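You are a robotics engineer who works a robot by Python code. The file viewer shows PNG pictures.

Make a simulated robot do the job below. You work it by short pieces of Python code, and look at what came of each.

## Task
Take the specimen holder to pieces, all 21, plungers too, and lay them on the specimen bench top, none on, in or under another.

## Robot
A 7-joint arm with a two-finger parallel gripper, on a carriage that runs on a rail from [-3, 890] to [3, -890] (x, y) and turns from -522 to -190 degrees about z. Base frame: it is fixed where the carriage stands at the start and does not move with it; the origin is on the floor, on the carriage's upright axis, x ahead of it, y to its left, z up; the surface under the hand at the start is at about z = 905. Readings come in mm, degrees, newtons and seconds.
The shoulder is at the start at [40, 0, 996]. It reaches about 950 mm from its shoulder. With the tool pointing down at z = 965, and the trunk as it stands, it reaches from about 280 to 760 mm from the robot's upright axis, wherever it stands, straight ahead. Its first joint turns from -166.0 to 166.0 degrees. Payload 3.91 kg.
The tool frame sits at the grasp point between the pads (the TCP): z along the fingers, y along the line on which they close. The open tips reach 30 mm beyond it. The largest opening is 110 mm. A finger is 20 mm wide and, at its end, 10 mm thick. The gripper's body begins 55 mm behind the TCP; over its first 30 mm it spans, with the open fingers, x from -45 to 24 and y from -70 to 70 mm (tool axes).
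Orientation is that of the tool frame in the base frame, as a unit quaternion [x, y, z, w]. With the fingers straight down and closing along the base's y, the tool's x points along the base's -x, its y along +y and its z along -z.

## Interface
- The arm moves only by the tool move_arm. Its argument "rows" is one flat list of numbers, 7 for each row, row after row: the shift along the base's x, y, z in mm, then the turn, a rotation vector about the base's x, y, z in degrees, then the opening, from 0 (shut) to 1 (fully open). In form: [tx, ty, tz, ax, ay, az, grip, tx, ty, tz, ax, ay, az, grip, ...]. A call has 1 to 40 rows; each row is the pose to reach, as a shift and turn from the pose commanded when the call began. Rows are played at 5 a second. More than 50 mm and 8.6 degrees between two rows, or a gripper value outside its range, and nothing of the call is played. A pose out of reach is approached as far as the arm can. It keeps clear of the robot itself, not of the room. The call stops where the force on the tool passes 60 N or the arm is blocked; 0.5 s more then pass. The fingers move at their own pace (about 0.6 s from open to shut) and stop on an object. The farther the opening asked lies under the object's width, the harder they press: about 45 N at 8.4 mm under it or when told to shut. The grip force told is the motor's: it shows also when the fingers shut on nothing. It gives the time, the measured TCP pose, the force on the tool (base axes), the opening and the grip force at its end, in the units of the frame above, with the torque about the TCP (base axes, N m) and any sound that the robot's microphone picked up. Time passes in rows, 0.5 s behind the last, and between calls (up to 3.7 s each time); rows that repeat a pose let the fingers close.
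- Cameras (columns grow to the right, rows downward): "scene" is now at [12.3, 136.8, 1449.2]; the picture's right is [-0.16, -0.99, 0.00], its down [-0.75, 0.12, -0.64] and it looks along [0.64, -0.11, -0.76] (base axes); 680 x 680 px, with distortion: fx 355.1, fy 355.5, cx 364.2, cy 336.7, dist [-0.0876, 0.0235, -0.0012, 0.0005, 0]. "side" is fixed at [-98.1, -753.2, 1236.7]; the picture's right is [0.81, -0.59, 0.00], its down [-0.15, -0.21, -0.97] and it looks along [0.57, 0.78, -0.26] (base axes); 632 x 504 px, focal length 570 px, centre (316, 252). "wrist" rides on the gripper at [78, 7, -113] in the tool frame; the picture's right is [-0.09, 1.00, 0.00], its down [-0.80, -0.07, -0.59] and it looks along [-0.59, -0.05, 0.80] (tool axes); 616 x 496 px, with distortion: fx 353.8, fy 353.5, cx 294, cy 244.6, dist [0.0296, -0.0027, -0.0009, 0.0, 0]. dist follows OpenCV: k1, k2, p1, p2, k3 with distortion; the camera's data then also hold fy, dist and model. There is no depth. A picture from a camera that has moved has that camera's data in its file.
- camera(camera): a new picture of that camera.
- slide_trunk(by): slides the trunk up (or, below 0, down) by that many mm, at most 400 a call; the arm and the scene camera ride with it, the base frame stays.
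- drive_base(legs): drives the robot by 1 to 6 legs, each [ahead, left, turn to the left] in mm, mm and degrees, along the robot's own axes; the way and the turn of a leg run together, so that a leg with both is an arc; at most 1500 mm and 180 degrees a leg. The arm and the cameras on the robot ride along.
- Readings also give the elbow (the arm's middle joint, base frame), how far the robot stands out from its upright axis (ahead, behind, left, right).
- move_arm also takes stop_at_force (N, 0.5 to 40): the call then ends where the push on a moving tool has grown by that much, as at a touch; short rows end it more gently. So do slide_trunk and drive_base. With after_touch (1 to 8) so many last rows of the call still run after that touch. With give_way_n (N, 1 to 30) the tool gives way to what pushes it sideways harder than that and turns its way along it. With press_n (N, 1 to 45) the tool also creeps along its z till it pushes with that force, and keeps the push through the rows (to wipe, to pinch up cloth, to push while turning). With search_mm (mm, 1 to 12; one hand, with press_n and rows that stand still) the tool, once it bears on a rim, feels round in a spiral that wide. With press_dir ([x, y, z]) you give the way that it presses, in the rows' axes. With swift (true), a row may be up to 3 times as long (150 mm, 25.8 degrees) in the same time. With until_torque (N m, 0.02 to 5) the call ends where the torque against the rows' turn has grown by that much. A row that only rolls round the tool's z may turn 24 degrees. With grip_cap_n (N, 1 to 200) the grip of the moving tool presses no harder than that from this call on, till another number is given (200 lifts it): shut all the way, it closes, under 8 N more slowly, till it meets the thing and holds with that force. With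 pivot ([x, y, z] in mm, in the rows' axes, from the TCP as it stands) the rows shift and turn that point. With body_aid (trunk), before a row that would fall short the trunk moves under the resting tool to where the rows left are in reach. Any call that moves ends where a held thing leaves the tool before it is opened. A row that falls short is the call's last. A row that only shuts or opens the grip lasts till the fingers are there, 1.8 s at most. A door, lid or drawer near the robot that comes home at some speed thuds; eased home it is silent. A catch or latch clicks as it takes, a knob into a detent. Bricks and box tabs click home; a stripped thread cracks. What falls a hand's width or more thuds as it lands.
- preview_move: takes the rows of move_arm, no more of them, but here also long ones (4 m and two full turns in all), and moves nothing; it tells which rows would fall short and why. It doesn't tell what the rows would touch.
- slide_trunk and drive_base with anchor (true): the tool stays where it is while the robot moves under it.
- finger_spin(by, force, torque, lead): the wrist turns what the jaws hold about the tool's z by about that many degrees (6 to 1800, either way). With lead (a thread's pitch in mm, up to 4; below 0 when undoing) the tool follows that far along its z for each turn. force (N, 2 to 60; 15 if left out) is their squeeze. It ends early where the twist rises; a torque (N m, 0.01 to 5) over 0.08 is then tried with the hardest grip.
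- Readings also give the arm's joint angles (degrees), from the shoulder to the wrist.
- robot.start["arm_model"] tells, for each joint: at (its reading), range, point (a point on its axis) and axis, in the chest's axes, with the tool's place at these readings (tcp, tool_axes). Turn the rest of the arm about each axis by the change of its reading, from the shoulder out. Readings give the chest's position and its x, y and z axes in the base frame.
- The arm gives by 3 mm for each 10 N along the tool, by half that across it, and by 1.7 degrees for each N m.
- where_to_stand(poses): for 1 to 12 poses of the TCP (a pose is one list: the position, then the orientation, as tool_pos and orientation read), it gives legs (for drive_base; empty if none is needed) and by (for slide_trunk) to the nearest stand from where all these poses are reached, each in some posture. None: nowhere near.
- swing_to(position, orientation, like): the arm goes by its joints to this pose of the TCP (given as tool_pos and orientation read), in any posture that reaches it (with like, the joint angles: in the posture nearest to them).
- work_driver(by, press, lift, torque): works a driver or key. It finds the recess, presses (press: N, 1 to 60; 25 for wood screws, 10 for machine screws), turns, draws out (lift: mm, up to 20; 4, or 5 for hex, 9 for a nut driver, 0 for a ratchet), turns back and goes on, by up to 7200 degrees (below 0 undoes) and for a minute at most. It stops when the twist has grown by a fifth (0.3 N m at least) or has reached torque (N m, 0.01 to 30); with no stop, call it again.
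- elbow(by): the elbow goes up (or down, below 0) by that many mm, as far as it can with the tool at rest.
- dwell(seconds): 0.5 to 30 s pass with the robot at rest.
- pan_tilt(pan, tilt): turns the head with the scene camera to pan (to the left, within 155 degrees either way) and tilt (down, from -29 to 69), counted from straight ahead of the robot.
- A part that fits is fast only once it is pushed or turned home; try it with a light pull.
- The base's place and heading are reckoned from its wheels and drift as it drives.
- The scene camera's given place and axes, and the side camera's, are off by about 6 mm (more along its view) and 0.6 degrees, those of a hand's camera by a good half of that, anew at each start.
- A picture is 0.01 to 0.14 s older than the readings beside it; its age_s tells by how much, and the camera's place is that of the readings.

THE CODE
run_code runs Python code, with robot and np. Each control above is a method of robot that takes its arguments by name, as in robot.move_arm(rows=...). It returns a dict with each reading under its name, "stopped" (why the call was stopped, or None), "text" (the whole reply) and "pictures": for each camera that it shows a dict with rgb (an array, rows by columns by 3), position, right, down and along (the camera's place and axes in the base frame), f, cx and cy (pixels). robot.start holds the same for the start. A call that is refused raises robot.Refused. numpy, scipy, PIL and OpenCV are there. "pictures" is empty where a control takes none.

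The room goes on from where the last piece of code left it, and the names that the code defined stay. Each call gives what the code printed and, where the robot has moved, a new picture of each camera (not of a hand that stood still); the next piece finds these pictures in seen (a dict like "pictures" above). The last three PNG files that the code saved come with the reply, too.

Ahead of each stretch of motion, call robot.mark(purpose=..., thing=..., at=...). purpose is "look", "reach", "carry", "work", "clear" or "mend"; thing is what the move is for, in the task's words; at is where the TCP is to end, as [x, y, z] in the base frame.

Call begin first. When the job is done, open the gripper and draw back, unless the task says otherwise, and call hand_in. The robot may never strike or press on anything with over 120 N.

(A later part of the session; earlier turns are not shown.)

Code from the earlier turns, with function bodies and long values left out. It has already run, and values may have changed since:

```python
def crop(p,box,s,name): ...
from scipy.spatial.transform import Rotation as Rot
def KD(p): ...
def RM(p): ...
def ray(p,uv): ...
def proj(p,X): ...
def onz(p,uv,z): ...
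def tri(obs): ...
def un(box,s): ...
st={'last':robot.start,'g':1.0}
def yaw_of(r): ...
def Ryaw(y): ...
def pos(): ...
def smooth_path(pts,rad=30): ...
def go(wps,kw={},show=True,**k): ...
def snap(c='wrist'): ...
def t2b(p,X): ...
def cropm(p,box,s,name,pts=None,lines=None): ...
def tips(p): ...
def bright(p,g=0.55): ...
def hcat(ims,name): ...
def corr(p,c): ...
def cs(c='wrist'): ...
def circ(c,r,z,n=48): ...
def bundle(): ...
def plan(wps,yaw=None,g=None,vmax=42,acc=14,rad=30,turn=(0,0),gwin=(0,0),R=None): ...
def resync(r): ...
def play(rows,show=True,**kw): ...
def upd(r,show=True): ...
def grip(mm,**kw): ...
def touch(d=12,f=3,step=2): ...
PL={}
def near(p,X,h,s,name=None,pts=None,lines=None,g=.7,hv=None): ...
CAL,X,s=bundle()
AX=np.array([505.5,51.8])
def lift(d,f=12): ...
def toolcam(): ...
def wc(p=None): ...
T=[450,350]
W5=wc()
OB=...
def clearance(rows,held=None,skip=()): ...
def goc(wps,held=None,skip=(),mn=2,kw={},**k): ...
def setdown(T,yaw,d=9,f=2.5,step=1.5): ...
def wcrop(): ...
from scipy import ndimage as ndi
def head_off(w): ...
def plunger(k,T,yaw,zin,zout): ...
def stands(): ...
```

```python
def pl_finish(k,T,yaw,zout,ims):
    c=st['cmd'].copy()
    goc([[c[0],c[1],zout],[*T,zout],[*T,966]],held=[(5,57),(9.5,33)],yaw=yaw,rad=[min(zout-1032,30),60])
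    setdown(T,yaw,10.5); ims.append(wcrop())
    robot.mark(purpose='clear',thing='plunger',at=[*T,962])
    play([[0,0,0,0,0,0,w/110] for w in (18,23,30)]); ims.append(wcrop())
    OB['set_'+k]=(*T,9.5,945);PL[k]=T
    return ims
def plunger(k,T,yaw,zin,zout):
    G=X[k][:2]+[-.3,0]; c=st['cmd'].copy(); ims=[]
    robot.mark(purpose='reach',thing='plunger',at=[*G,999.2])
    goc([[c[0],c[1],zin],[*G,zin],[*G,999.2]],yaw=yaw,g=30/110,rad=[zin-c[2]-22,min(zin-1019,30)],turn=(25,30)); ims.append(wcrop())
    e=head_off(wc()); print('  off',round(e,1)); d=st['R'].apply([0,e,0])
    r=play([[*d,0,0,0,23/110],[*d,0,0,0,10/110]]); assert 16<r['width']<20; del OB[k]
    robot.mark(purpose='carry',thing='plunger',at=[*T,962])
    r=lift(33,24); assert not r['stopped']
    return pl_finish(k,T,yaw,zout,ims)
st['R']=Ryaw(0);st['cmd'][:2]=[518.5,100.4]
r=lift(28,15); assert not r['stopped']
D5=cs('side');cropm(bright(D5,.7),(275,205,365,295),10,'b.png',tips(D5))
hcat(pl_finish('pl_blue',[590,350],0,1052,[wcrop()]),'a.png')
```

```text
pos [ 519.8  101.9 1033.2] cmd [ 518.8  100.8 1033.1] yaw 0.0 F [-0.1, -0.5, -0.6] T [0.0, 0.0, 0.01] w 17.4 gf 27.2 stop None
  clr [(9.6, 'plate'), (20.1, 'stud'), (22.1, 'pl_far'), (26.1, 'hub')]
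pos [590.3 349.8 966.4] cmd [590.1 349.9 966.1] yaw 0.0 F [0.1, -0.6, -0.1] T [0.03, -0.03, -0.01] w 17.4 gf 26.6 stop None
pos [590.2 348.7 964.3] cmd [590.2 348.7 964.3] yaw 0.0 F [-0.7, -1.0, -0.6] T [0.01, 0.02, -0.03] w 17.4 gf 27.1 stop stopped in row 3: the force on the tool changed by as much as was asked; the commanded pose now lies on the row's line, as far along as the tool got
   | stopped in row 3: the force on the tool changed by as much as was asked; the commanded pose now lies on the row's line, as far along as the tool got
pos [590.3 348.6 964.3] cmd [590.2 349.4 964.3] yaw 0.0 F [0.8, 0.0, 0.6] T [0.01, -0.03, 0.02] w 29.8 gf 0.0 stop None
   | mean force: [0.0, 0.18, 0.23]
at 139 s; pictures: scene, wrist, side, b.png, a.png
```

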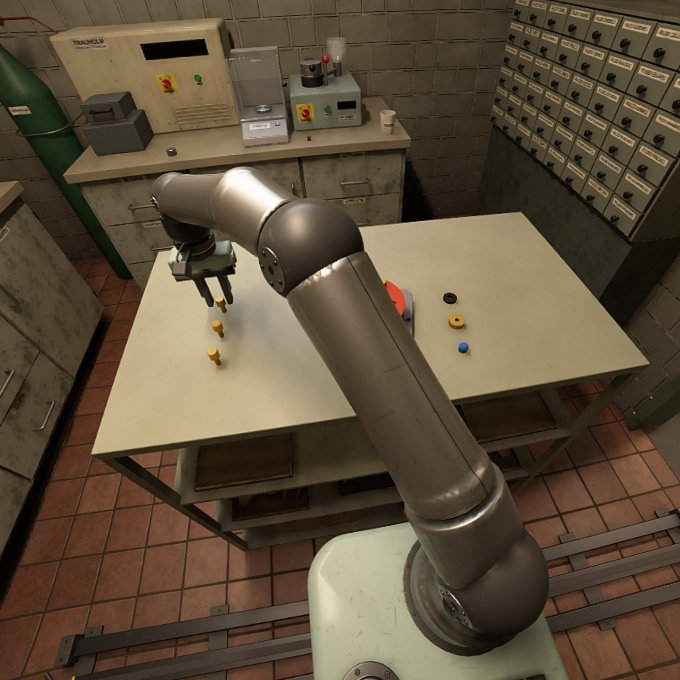

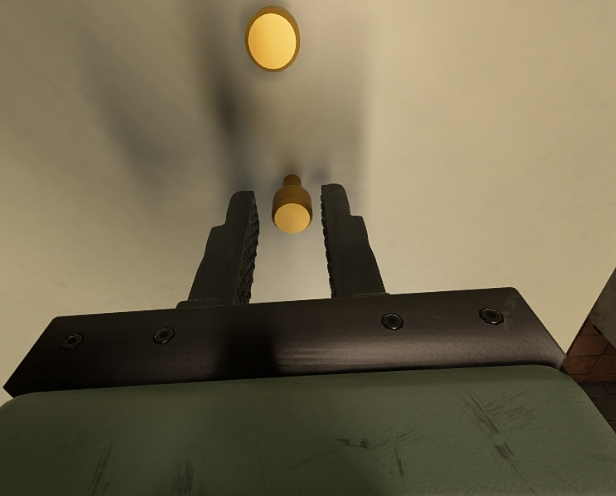

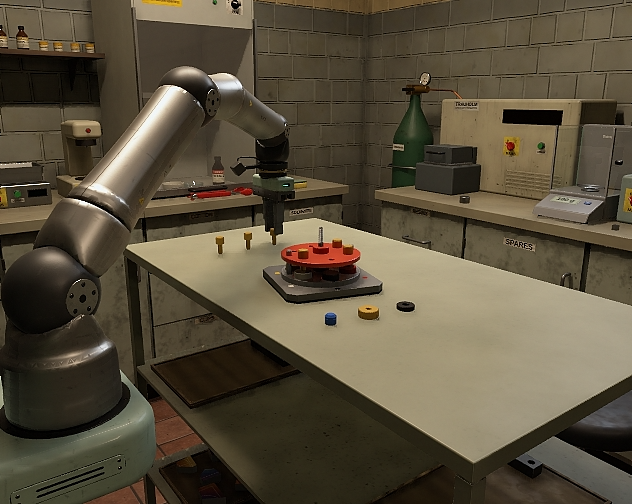

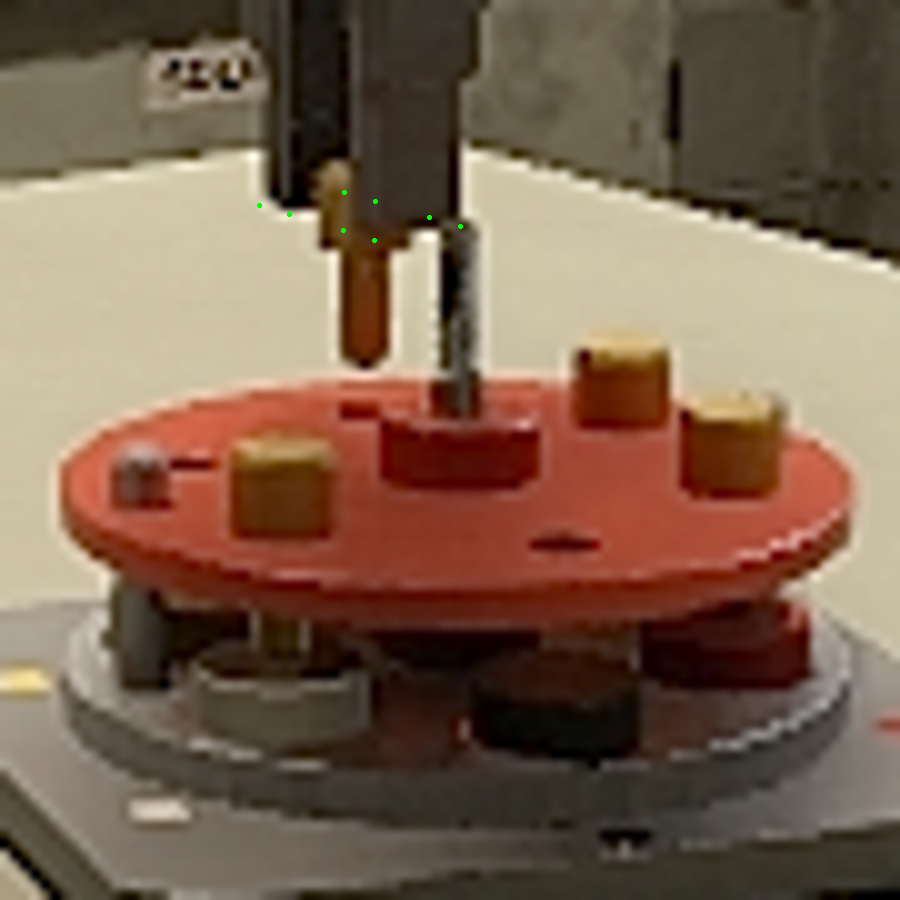

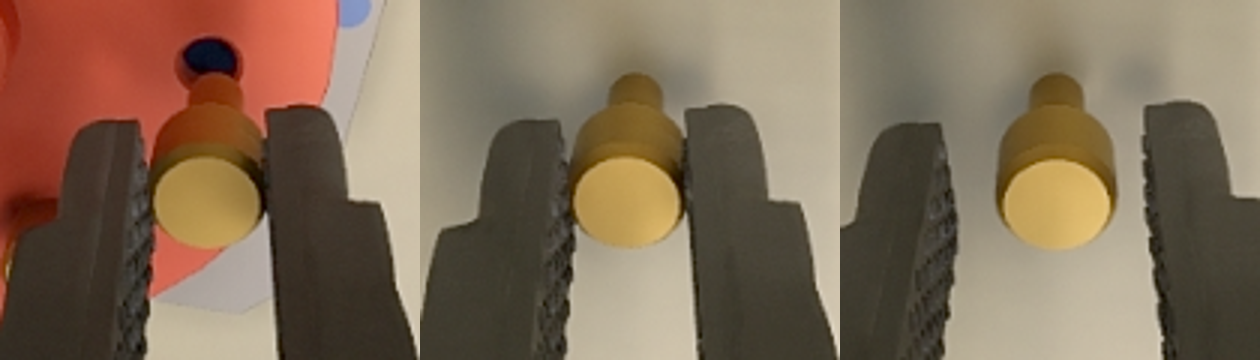

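```python
wcrop().save('b.png')
def pl_finish(k,T,yaw,zout,ims):
    c=st['cmd'].copy()
    goc([[c[0],c[1],zout],[*T,zout],[*T,967]],held=[(5,58),(9.5,34)],yaw=yaw,rad=[min(zout-1032,30),60])
    setdown(T,yaw,12); ims.append(wcrop())
    robot.mark(purpose='clear',thing='plunger',at=[*T,962])
    play([[0,0,0,0,0,0,w/110] for w in (18,23,30)]); ims.append(wcrop())
    OB['set_'+k]=(*T,9.5,945);PL[k]=T
    return ims
assert stands()
st['cmd'][2]=963.9
hcat(plunger('pl_red',[590,285],0,1062,1075),'a.png')
```

```text
head colour [175.4 134.3  59.4]
  clr [(2.7, 'plate'), (4.8, 'set_pl_blue'), (5.5, 'pl_red'), (8.6, 'pin_far')]
pos [540.4  16.8 999.5] cmd [539.9  16.4 999.3] yaw 0.0 F [-0.8, -0.3, -0.5] T [0.0, 0.03, -0.02] w 29.8 gf 0.1 stop None
  off 0.3
pos [540.3  16.9 999.3] cmd [540.   16.8 999.3] yaw 0.0 F [-0.8, -0.3, -0.6] T [-0.01, 0.02, -0.01] w 17.3 gf 37.4 stop None
pos [ 539.7   15.9 1033.3] cmd [ 539.9   16.6 1032.5] yaw 0.0 F [-0.2, 0.4, -0.8] T [0.0, 0.0, -0.03] w 17.3 gf 37.5 stop None
   | heard: pop
  clr [(8.0, 'plate'), (18.9, 'pin_far'), (20.7, 'stud'), (21.5, 'pl_far')]
pos [589.5 284.9 966.8] cmd [589.9 285.  967. ] yaw 0.0 F [0.3, -0.1, -0.5] T [-0.03, -0.06, 0.01] w 17.3 gf 37.4 stop None
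pos [589.1 284.1 963.5] cmd [589.1 284.1 963.5] yaw 0.0 F [0.1, -0.6, -0.2] T [-0.03, -0.02, 0.02] w 17.3 gf 37.7 stop stopped in row 4: the force on the tool changed by as much as was asked; the commanded pose now lies on the row's line, as far along as the tool got
   | stopped in row 4: the force on the tool changed by as much as was asked; the commanded pose now lies on the row's line, as far along as the tool got
pos [589.1 284.2 963.5] cmd [589.5 284.6 963.5] yaw 0.0 F [-0.6, 0.0, -0.1] T [-0.01, -0.03, 0.0] w 30.4 gf 0.0 stop None
   | mean force: [-0.06, -0.14, 0.2]
at 151 s; pictures: scene, wrist, side, b.png, a.png
```

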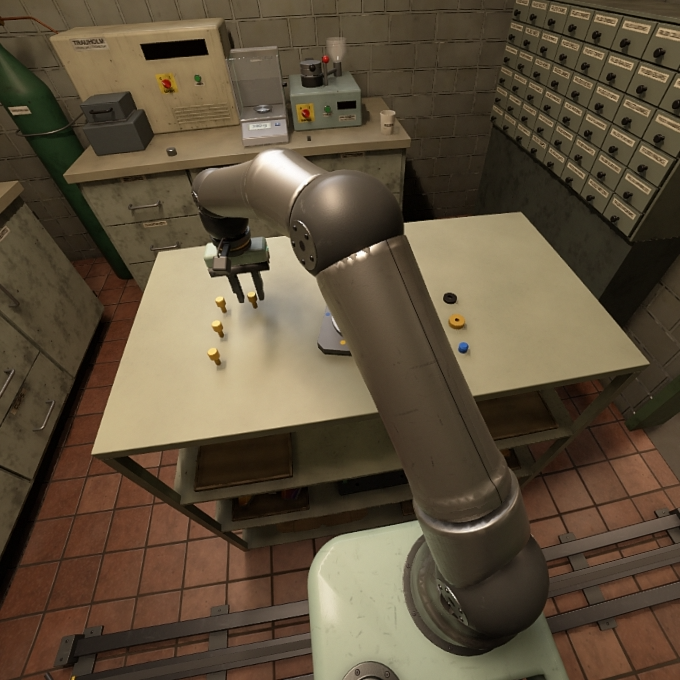

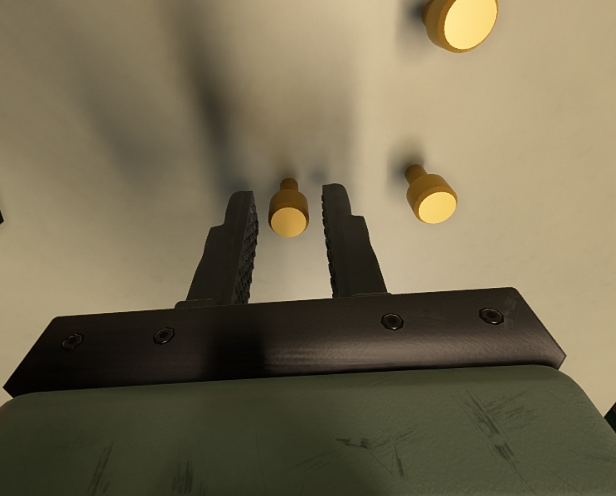

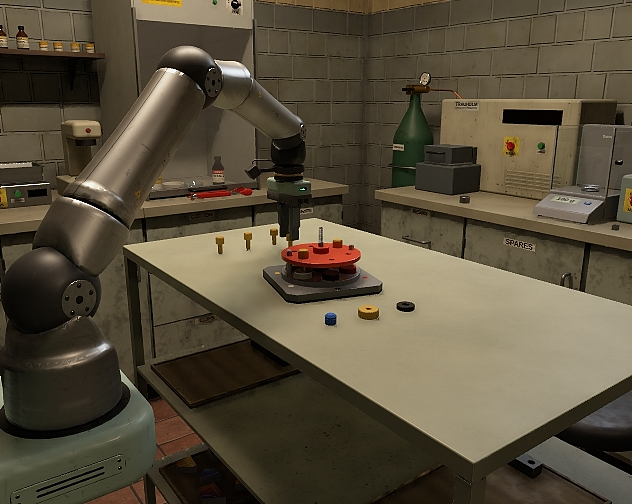

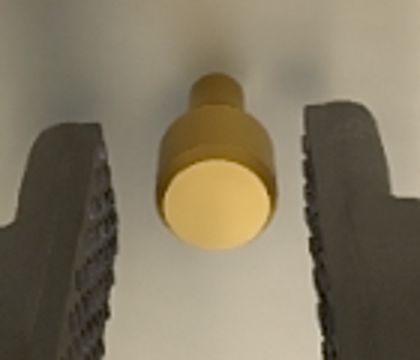

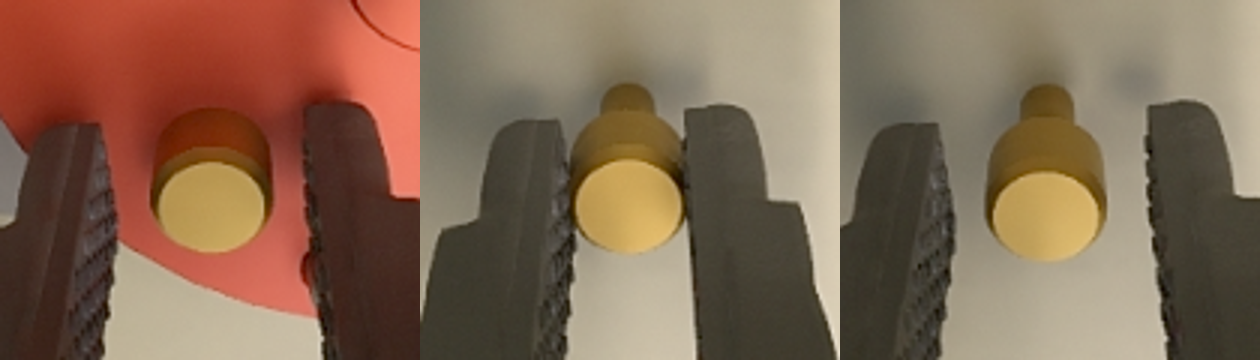

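```python
def pl_start(k,T,yaw,zin):
    G=X[k][:2]+[-.3,0]; c=st['cmd'].copy(); ims=[]
    robot.mark(purpose='reach',thing='plunger',at=[*G,999.2])
    goc([[c[0],c[1],zin],[*G,zin],[*G,999.2]],yaw=yaw,g=30/110,rad=[zin-c[2]-22,min(zin-1019,30)],turn=(25,30)); ims.append(wcrop())
    e=head_off(wc()); print('  off',round(e,1)); d=st['R'].apply([0,e,0])
    r=play([[*d,0,0,0,23/110],[*d,0,0,0,10/110]]); assert 16<r['width']<20; del OB[k]
    robot.mark(purpose='carry',thing='plunger',at=[*T,962])
    r=lift(33,24); assert not r['stopped']
    ims.append(wcrop());return ims
assert stands()
st['cmd'][2]=963.0
hcat(pl_start('pl_far',[520,285],-32,1042),'a.png')
```

```text
head colour [186.  142.7  63.7]
  clr [(2.7, 'plate'), (5.0, 'set_pl_red'), (5.3, 'pl_far'), (8.4, 'pin_far')]
pos [552.6  62.  999.8] cmd [553.3  63.5 999.4] yaw -31.9 F [-0.6, -0.4, -0.1] T [-0.04, 0.0, -0.01] w 30.4 gf 0.1 stop None
  off 2.0
pos [ 553.8   64.8 1001.2] cmd [554.2  65.1 999.8] yaw -31.9 F [-0.8, -0.1, -0.9] T [-0.08, 0.02, 0.02] w 17.4 gf 32.0 stop None
pos [ 553.9   65.1 1032.2] cmd [ 554.1   65.1 1032.7] yaw -31.9 F [1.1, 0.0, -1.0] T [0.01, 0.0, 0.03] w 17.4 gf 32.1 stop None
   | heard: pop
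at 156 s; pictures: scene, wrist, side, a.png
```

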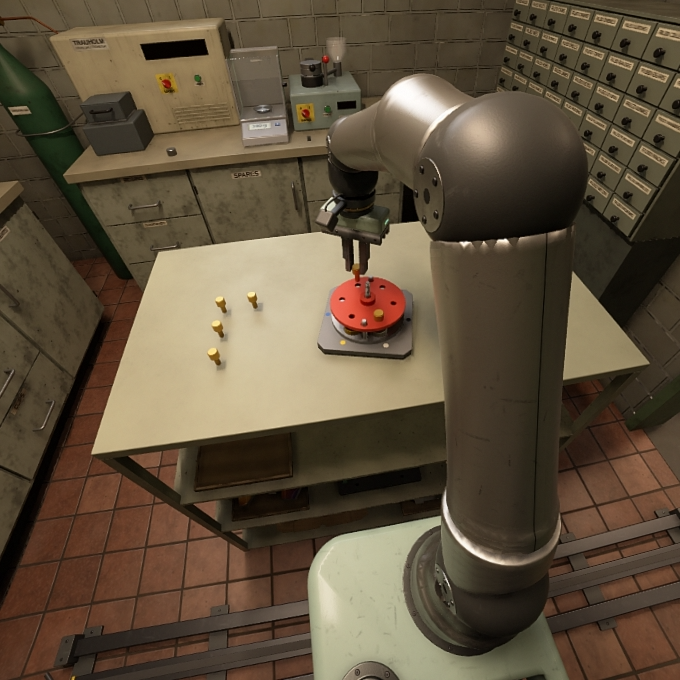

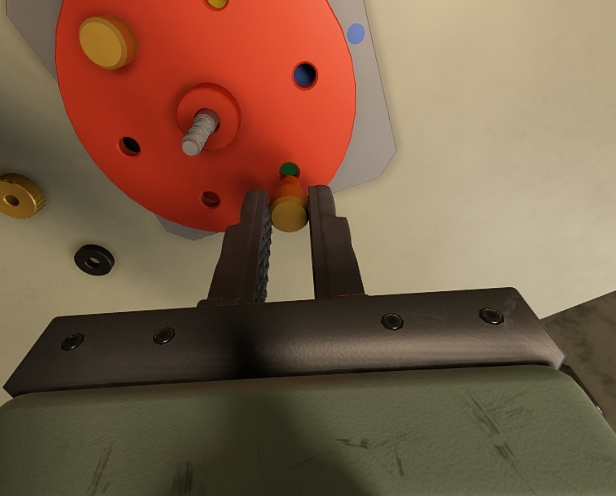

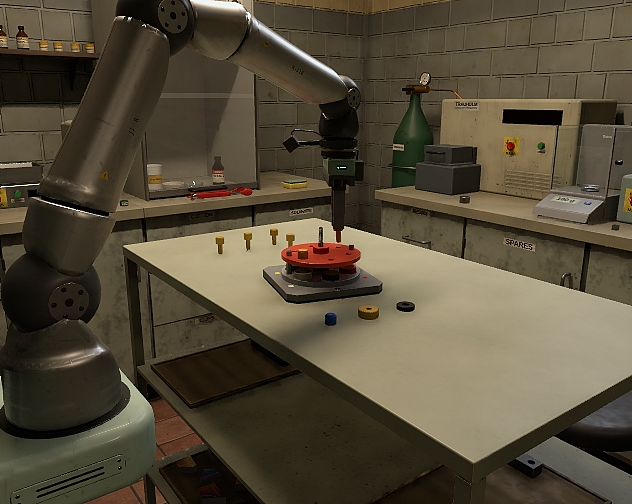

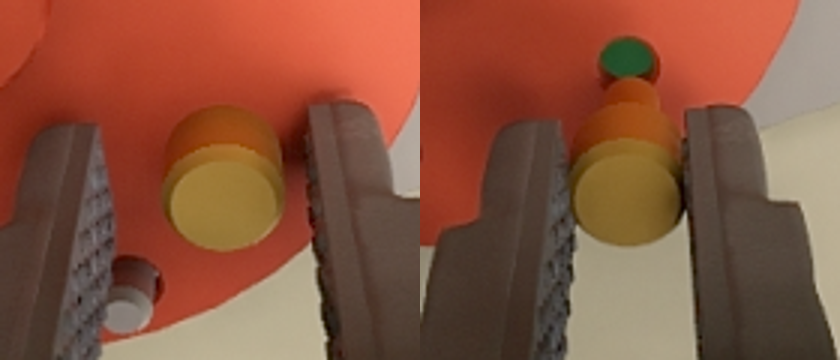

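```python
def pl_finish(k,T,yaw,zout,ims,tilt=0):
    c=st['cmd'].copy()
    goc([[c[0],c[1],zout],[*T,zout],[*T,967.5]],held=[(5,58),(9.5,34)],R=Ryaw(yaw)*Rot.from_euler('y',tilt,degrees=True),rad=[min(zout-1032,30),60],turn=(10,30))
    setdown(T,yaw,12); ims.append(wcrop())
    robot.mark(purpose='clear',thing='plunger',at=[*T,962])
    play([[0,0,0,0,0,0,w/110] for w in (18,23,30)]); ims.append(wcrop())
    OB['set_'+k]=(*T,9.5,945);PL[k]=T
    return ims
hcat(pl_finish('pl_far',[520,285],-32,1052,[],2.6),'a.png')
assert stands()
hcat(pl_start('pl_white',[450,285],-32,1042),'b.png')
```

```text
clr [(8.2, 'plate'), (20.9, 'pin_far'), (21.3, 'stud'), (25.7, 'hub')]
pos [520.6 285.  968.8] cmd [520.1 285.  967.8] yaw -32.2 F [0.5, 0.5, 0.1] T [0.02, 0.02, 0.02] w 17.4 gf 31.4 stop None
pos [521.5 285.9 964.9] cmd [521.5 285.9 964.9] yaw -32.2 F [0.2, -0.2, 0.4] T [0.01, -0.02, 0.0] w 17.4 gf 32.0 stop stopped in row 5: the force on the tool changed by as much as was asked; the commanded pose now lies on the row's line, as far along as the tool got
   | stopped in row 5: the force on the tool changed by as much as was asked; the commanded pose now lies on the row's line, as far along as the tool got
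pos [521.6 285.9 964.9] cmd [520.8 285.4 964.9] yaw -32.2 F [-0.8, 0.4, -0.9] T [-0.03, 0.0, -0.03] w 29.3 gf 0.0 stop None
   | mean force: [-0.07, -0.06, -0.02]
  head colour [84.4 58.  17.6]
  clr [(2.7, 'plate'), (4.8, 'set_pl_far'), (5.3, 'pl_white'), (7.8, 'pin_near')]
pos [455.6  40.5 998.3] cmd [456.7  39.8 999. ] yaw -32.0 F [0.4, 0.0, 0.6] T [0.04, 0.02, 0.02] w 29.3 gf 0.1 stop None
  off 0.0
pos [456.1  38.7 999.2] cmd [456.5  39.5 999. ] yaw -32.0 F [0.0, -0.4, 0.1] T [0.0, -0.04, 0.0] w 17.1 gf 36.6 stop None
   | mean force: [0.0, 0.0, 0.19]
   | heard: pop
pos [ 457.1   39.4 1030.8] cmd [ 456.7   39.5 1031.7] yaw -32.0 F [0.4, 0.3, -0.2] T [-0.02, -0.01, 0.03] w 17.1 gf 36.2 stop None
at 167 s; pictures: scene, wrist, side, a.png, b.png
```

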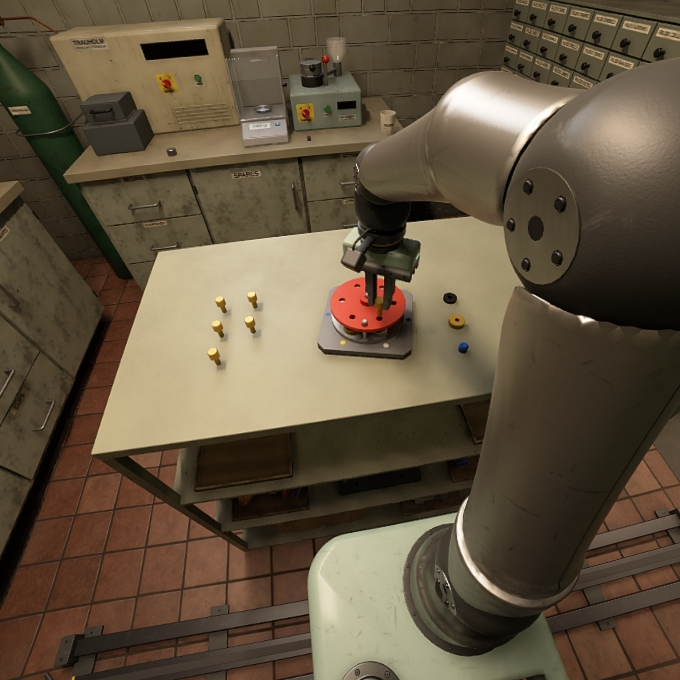

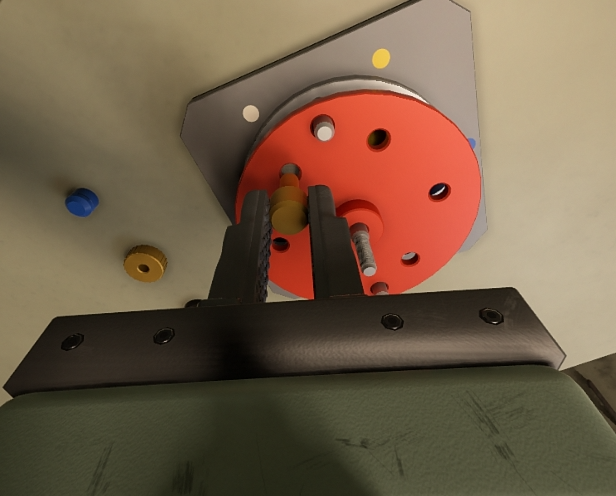

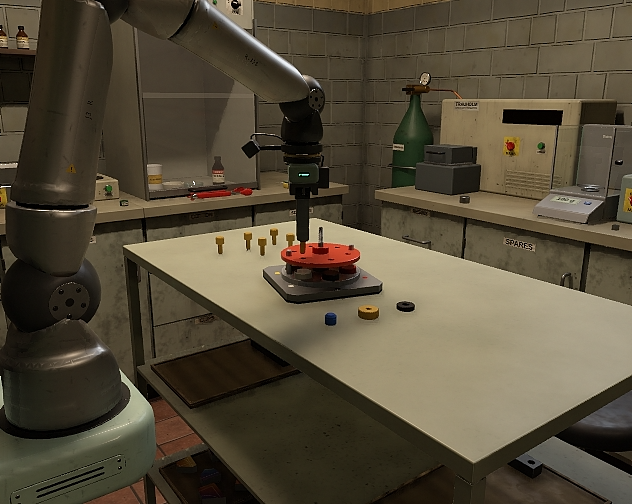

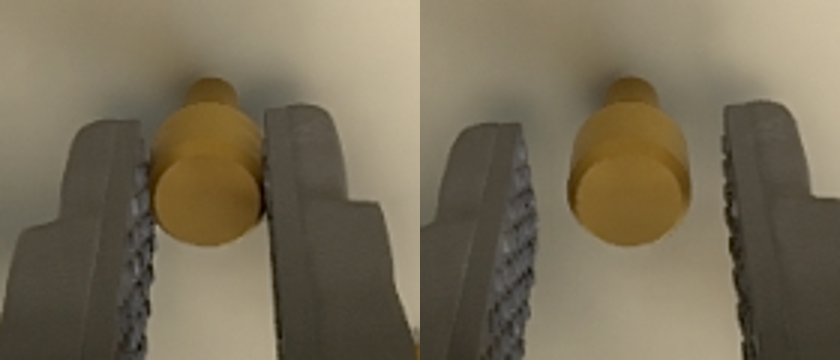

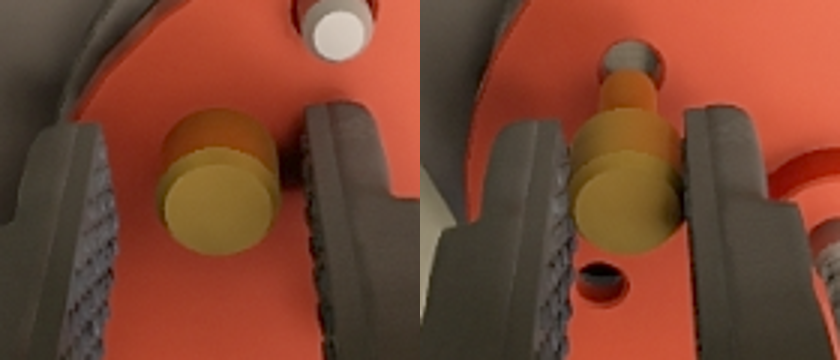

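```python
hcat(pl_finish('pl_white',[450,285],-16,1062,[],-0.8),'a.png')
assert stands()
c=st['cmd'].copy()
robot.mark(purpose='reach',thing='red pressure plate of the specimen holder',at=[*AX,998.7])
r=goc([[c[0],c[1],1066],[*AX,1066],[*AX,998.7]],yaw=0,g=44/110,rad=[70,22],turn=(25,50),gwin=(25,60))
W5=wc();D5=cs('side')
cropm(bright(W5,.7),(210,130,370,290),6,'b.png',tips(W5),[circ(AX,14,977),circ(AX,3,1013)]);cropm(bright(D5,.7),(275,205,365,295),10,'c.png',tips(D5))
```

```text
clr [(7.2, 'plate'), (15.2, 'pin_near'), (21.6, 'stud'), (24.7, 'hub')]
pos [451.1 283.8 964.9] cmd [450.3 284.7 966.9] yaw -16.2 F [-0.2, 0.0, -0.6] T [0.01, -0.02, 0.02] w 17.3 gf 36.1 stop None
pos [449.9 285.7 962.5] cmd [449.9 285.7 962.5] yaw -16.2 F [-0.3, -0.1, -0.3] T [-0.05, -0.02, 0.02] w 17.3 gf 35.7 stop stopped in row 6: the force on the tool changed by as much as was asked; the commanded pose now lies on the row's line, as far along as the tool got
   | stopped in row 6: the force on the tool changed by as much as was asked; the commanded pose now lies on the row's line, as far along as the tool got
pos [450.4 285.6 962.5] cmd [450.2 285.1 962.5] yaw -16.2 F [-0.1, -0.5, -0.6] T [0.01, -0.03, 0.03] w 30.3 gf 0.0 stop None
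   | mean force: [0.3, 0.1, 0.41]
  head colour [143.5 102.9  38.2]
  clr [(2.2, 'plate'), (5.3, 'set_pl_white'), (7.0, 'hub'), (11.8, 'stud')]
pos [505.8  52.7 999.3] cmd [505.6  52.  998.9] yaw 0.0 F [1.0, 0.1, 0.5] T [-0.02, -0.01, 0.01] w 42.1 gf 0.2 stop None
at 176 s; pictures: scene, wrist, side, a.png, b.png, c.png
```

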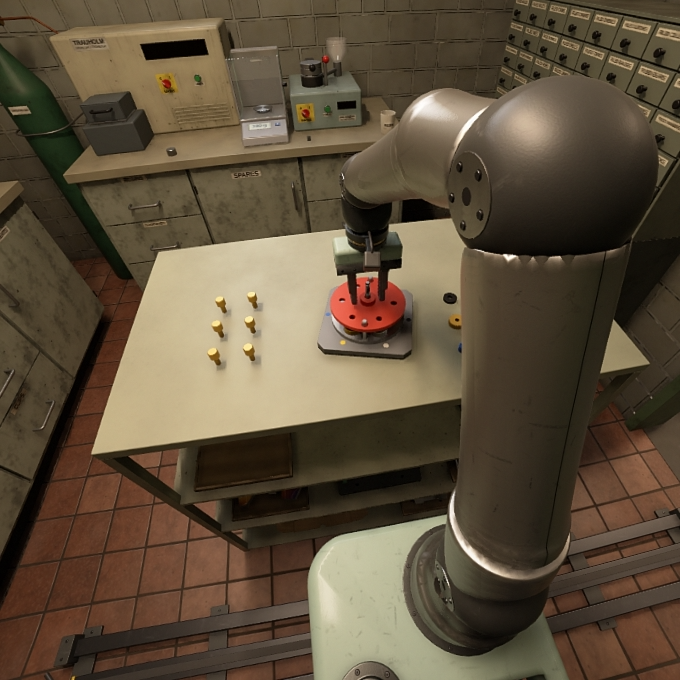

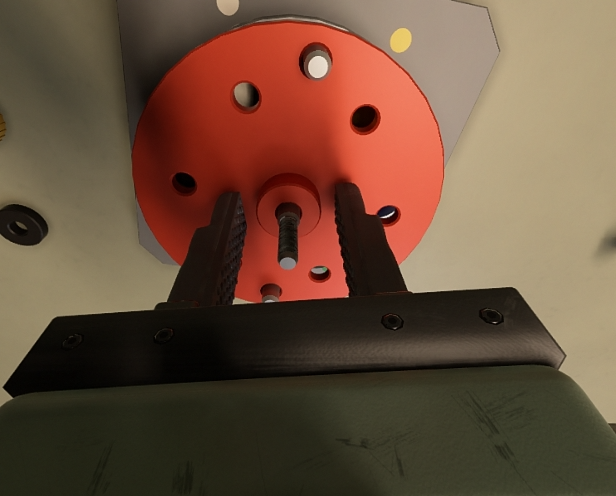

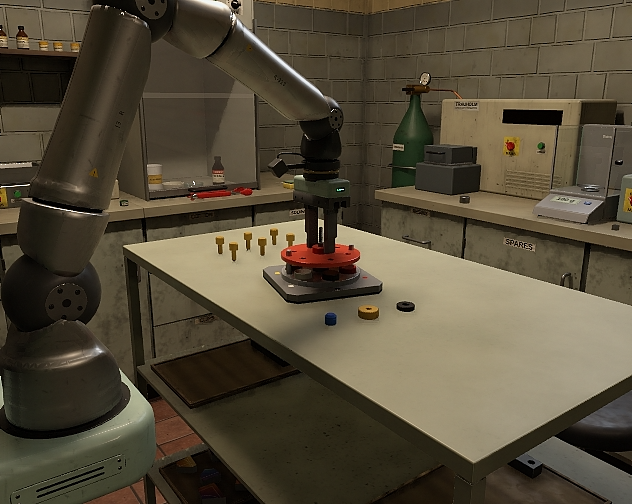

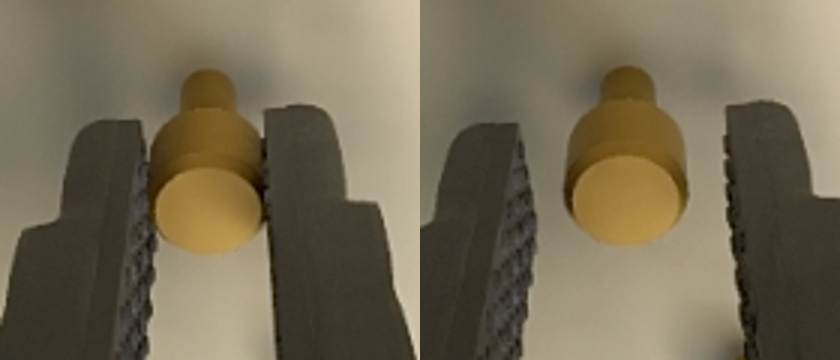

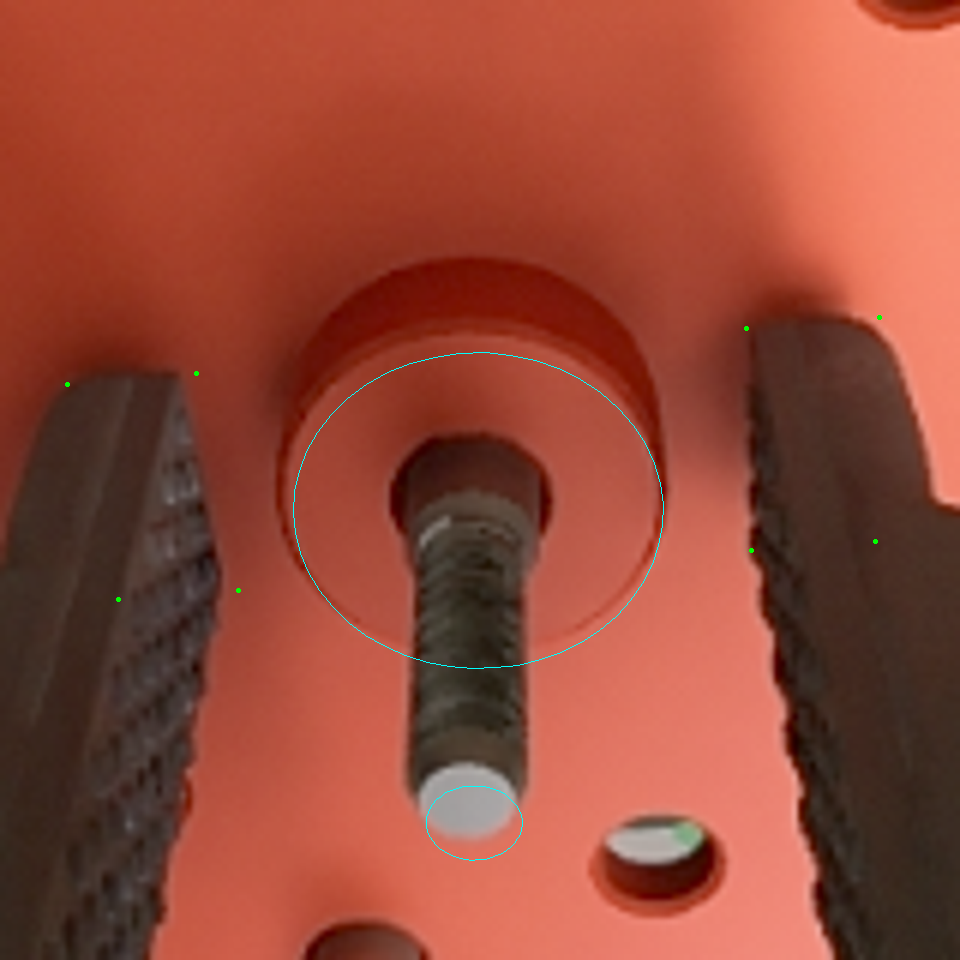

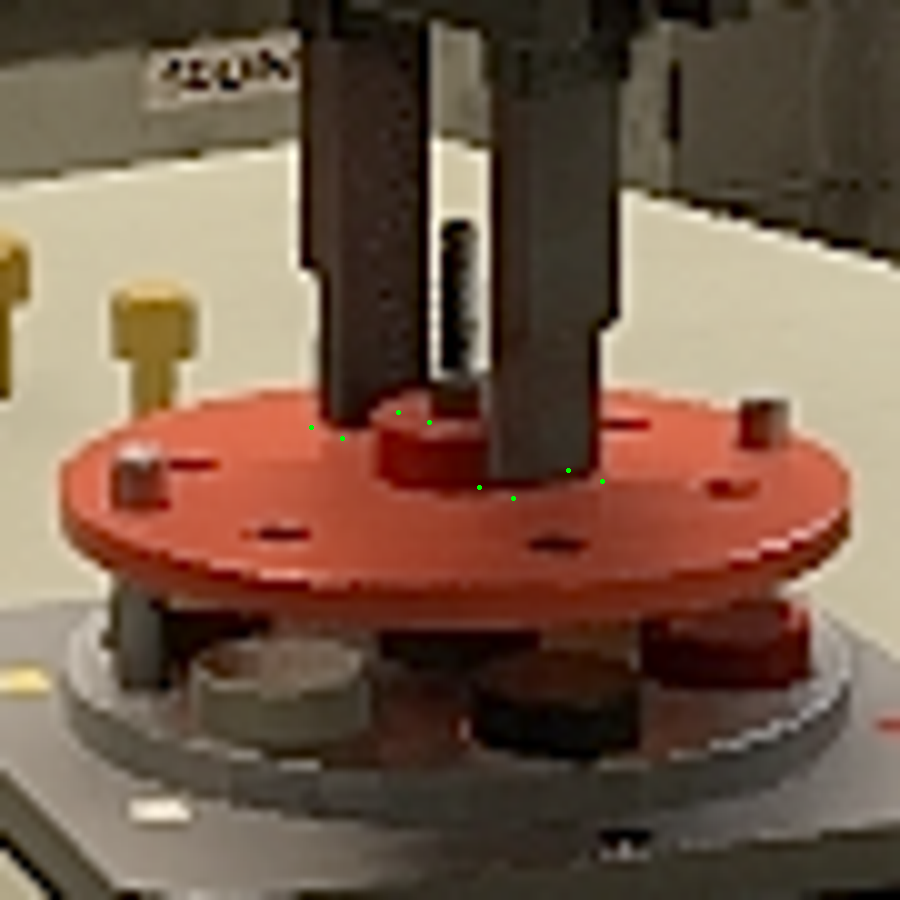

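```python
r=play([[-1.0,-.5,-.4,0,0,0,34/110],[-1.0,-.5,-.4,0,0,0,0]])
T=[600,-265];PL['plate']=T
robot.mark(purpose='carry',thing='red pressure plate of the specimen holder',at=[*T,945])
r=lift(66,22)
W5=wc();D5=cs('side');S5=cs('scene')
cropm(bright(D5,.7),(265,185,385,305),8,'a.png');cropm(bright(S5,.7),(305,240,430,370),8,'b.png')
```

```text
pos [505.7  53.  999.7] cmd [504.6  51.5 998.5] yaw 0.0 F [0.6, 2.3, 2.7] T [0.04, 0.01, 0.02] w 29.2 gf 44.7 stop None
pos [ 505.4   51.9 1063.8] cmd [ 504.6   51.5 1064.5] yaw 0.0 F [0.2, 0.4, -3.2] T [0.01, 0.0, -0.03] w 29.3 gf 45.1 stop None
at 180 s; pictures: scene, wrist, side, a.png, b.png
```

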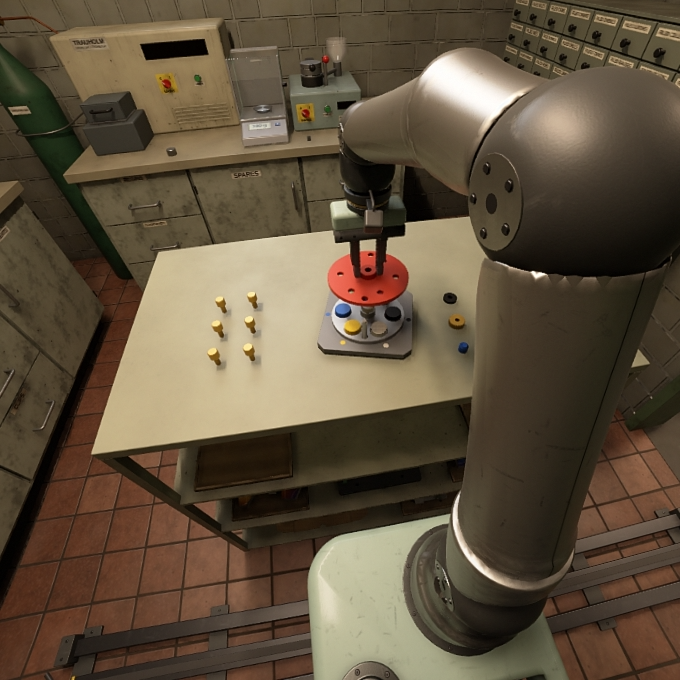

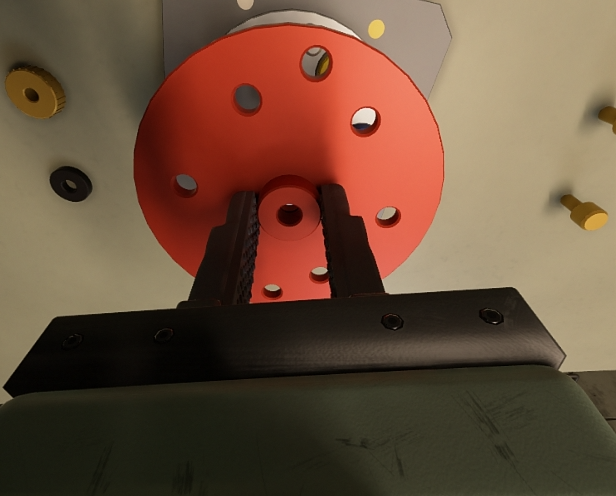

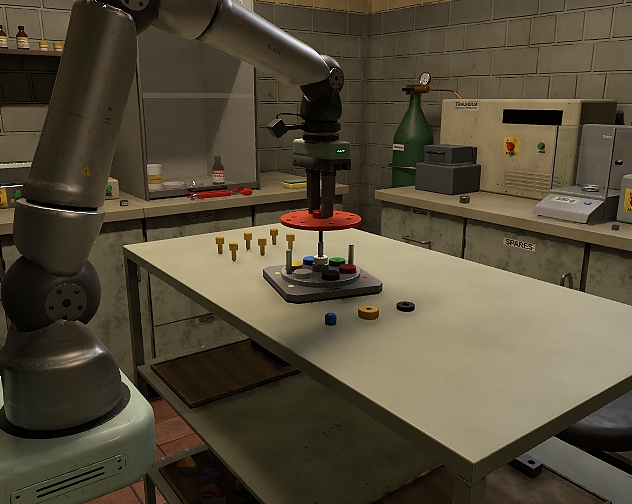

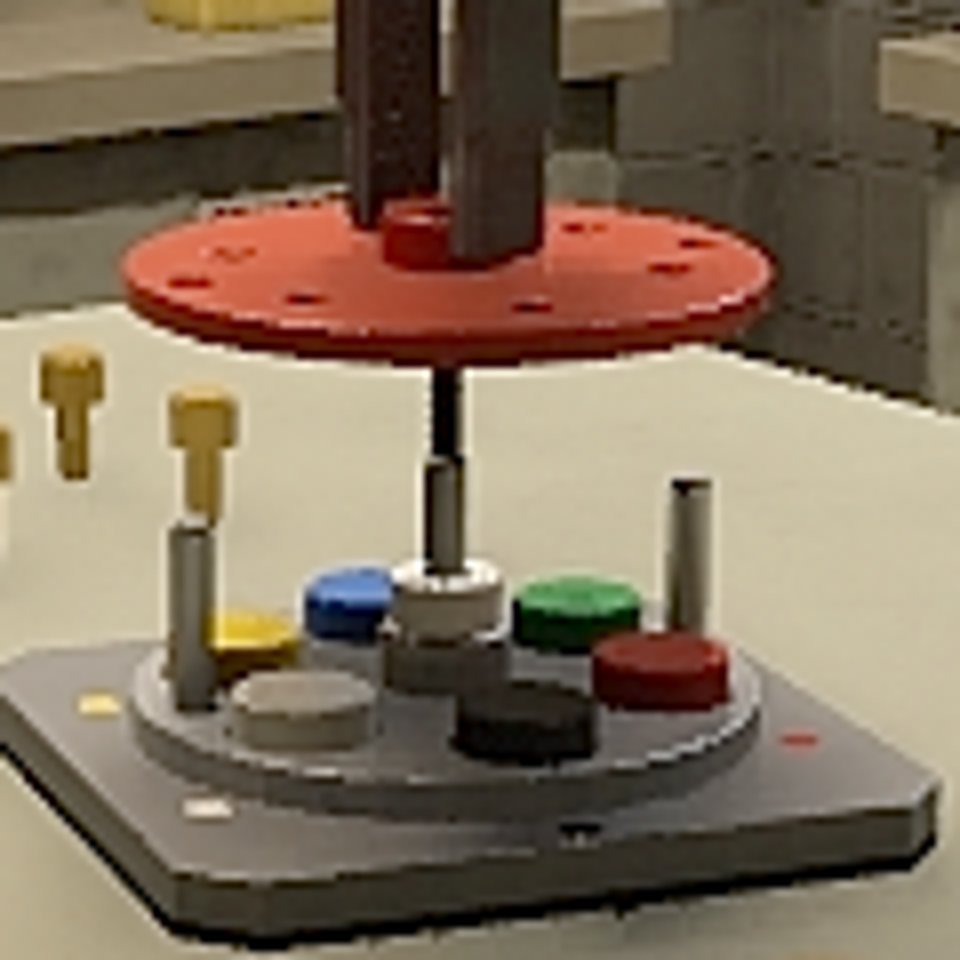

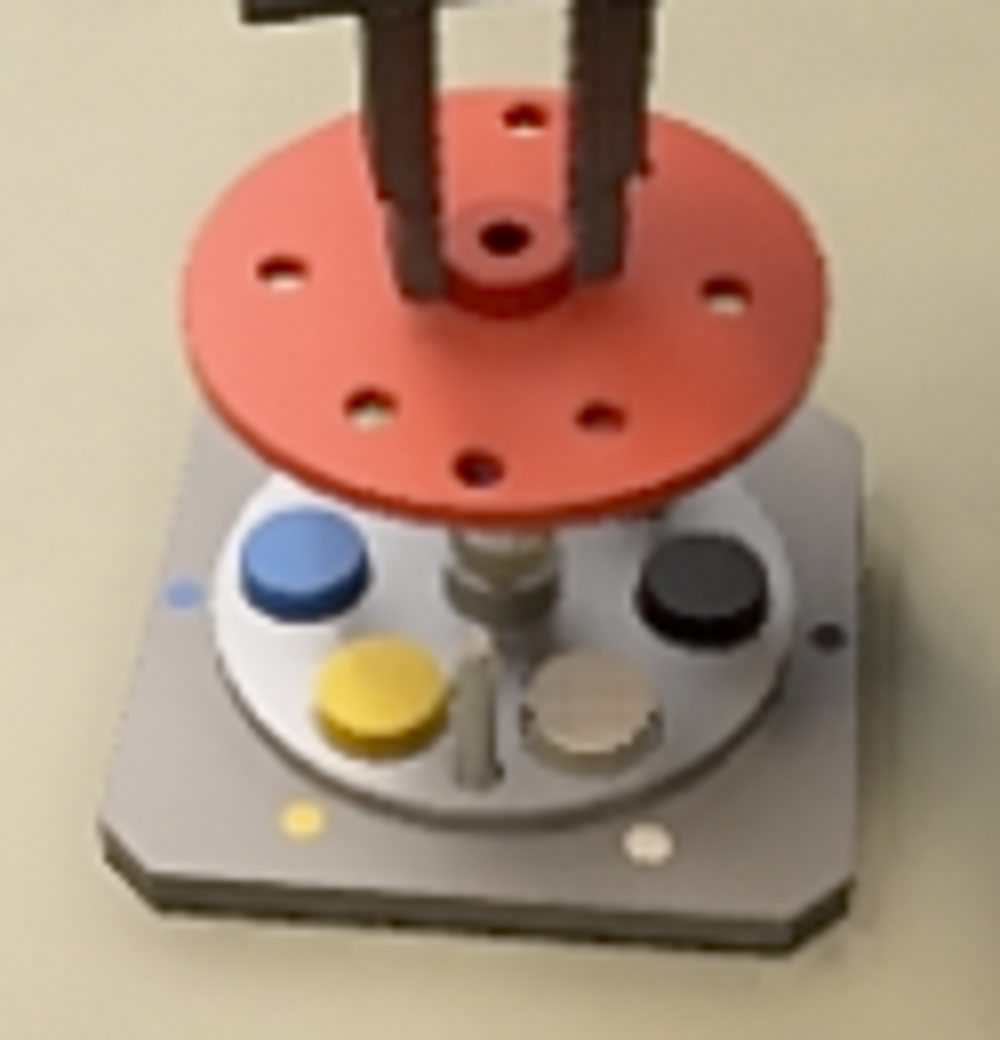

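```python
del OB['plate'],OB['hub']
r=goc([[*T,1074],[*T,950]],held=[(73,41)],yaw=0,rad=70,vmax=36,acc=10)
r=setdown(T,0,12,4)
W5=wc();D5=cs('side');S5=cs('scene')
cropm(bright(D5,.7),(265,215,385,305),10,'a.png');cropm(bright(S5,.7),(305,260,430,370),8,'b.png');near(D5,[*T,915],70,6,'c.png')
```

```text
clr [(10.5, 'stud'), (47.5, 'pin_far'), (47.5, 'pin_near'), (54.6, 'washer')]
pos [ 599.9 -266.2  948.2] cmd [ 600. -265.  950.] yaw 0.0 F [-0.5, 0.4, -3.0] T [0.02, -0.01, 0.03] w 29.3 gf 45.1 stop None
pos [ 599.2 -265.9  947. ] cmd [ 599.2 -265.9  947. ] yaw 0.0 F [-0.1, -0.2, -2.8] T [-0.04, -0.05, 0.0] w 29.3 gf 44.9 stop stopped in row 3: the force on the tool changed by as much as was asked; the commanded pose now lies on the row's line, as far along as the tool got
   | stopped in row 3: the force on the tool changed by as much as was asked; the commanded pose now lies on the row's line, as far along as the tool got
c.png box (425, 249, 565, 389) s 6
at 185 s; pictures: scene, wrist, side, a.png, b.png, c.png
```

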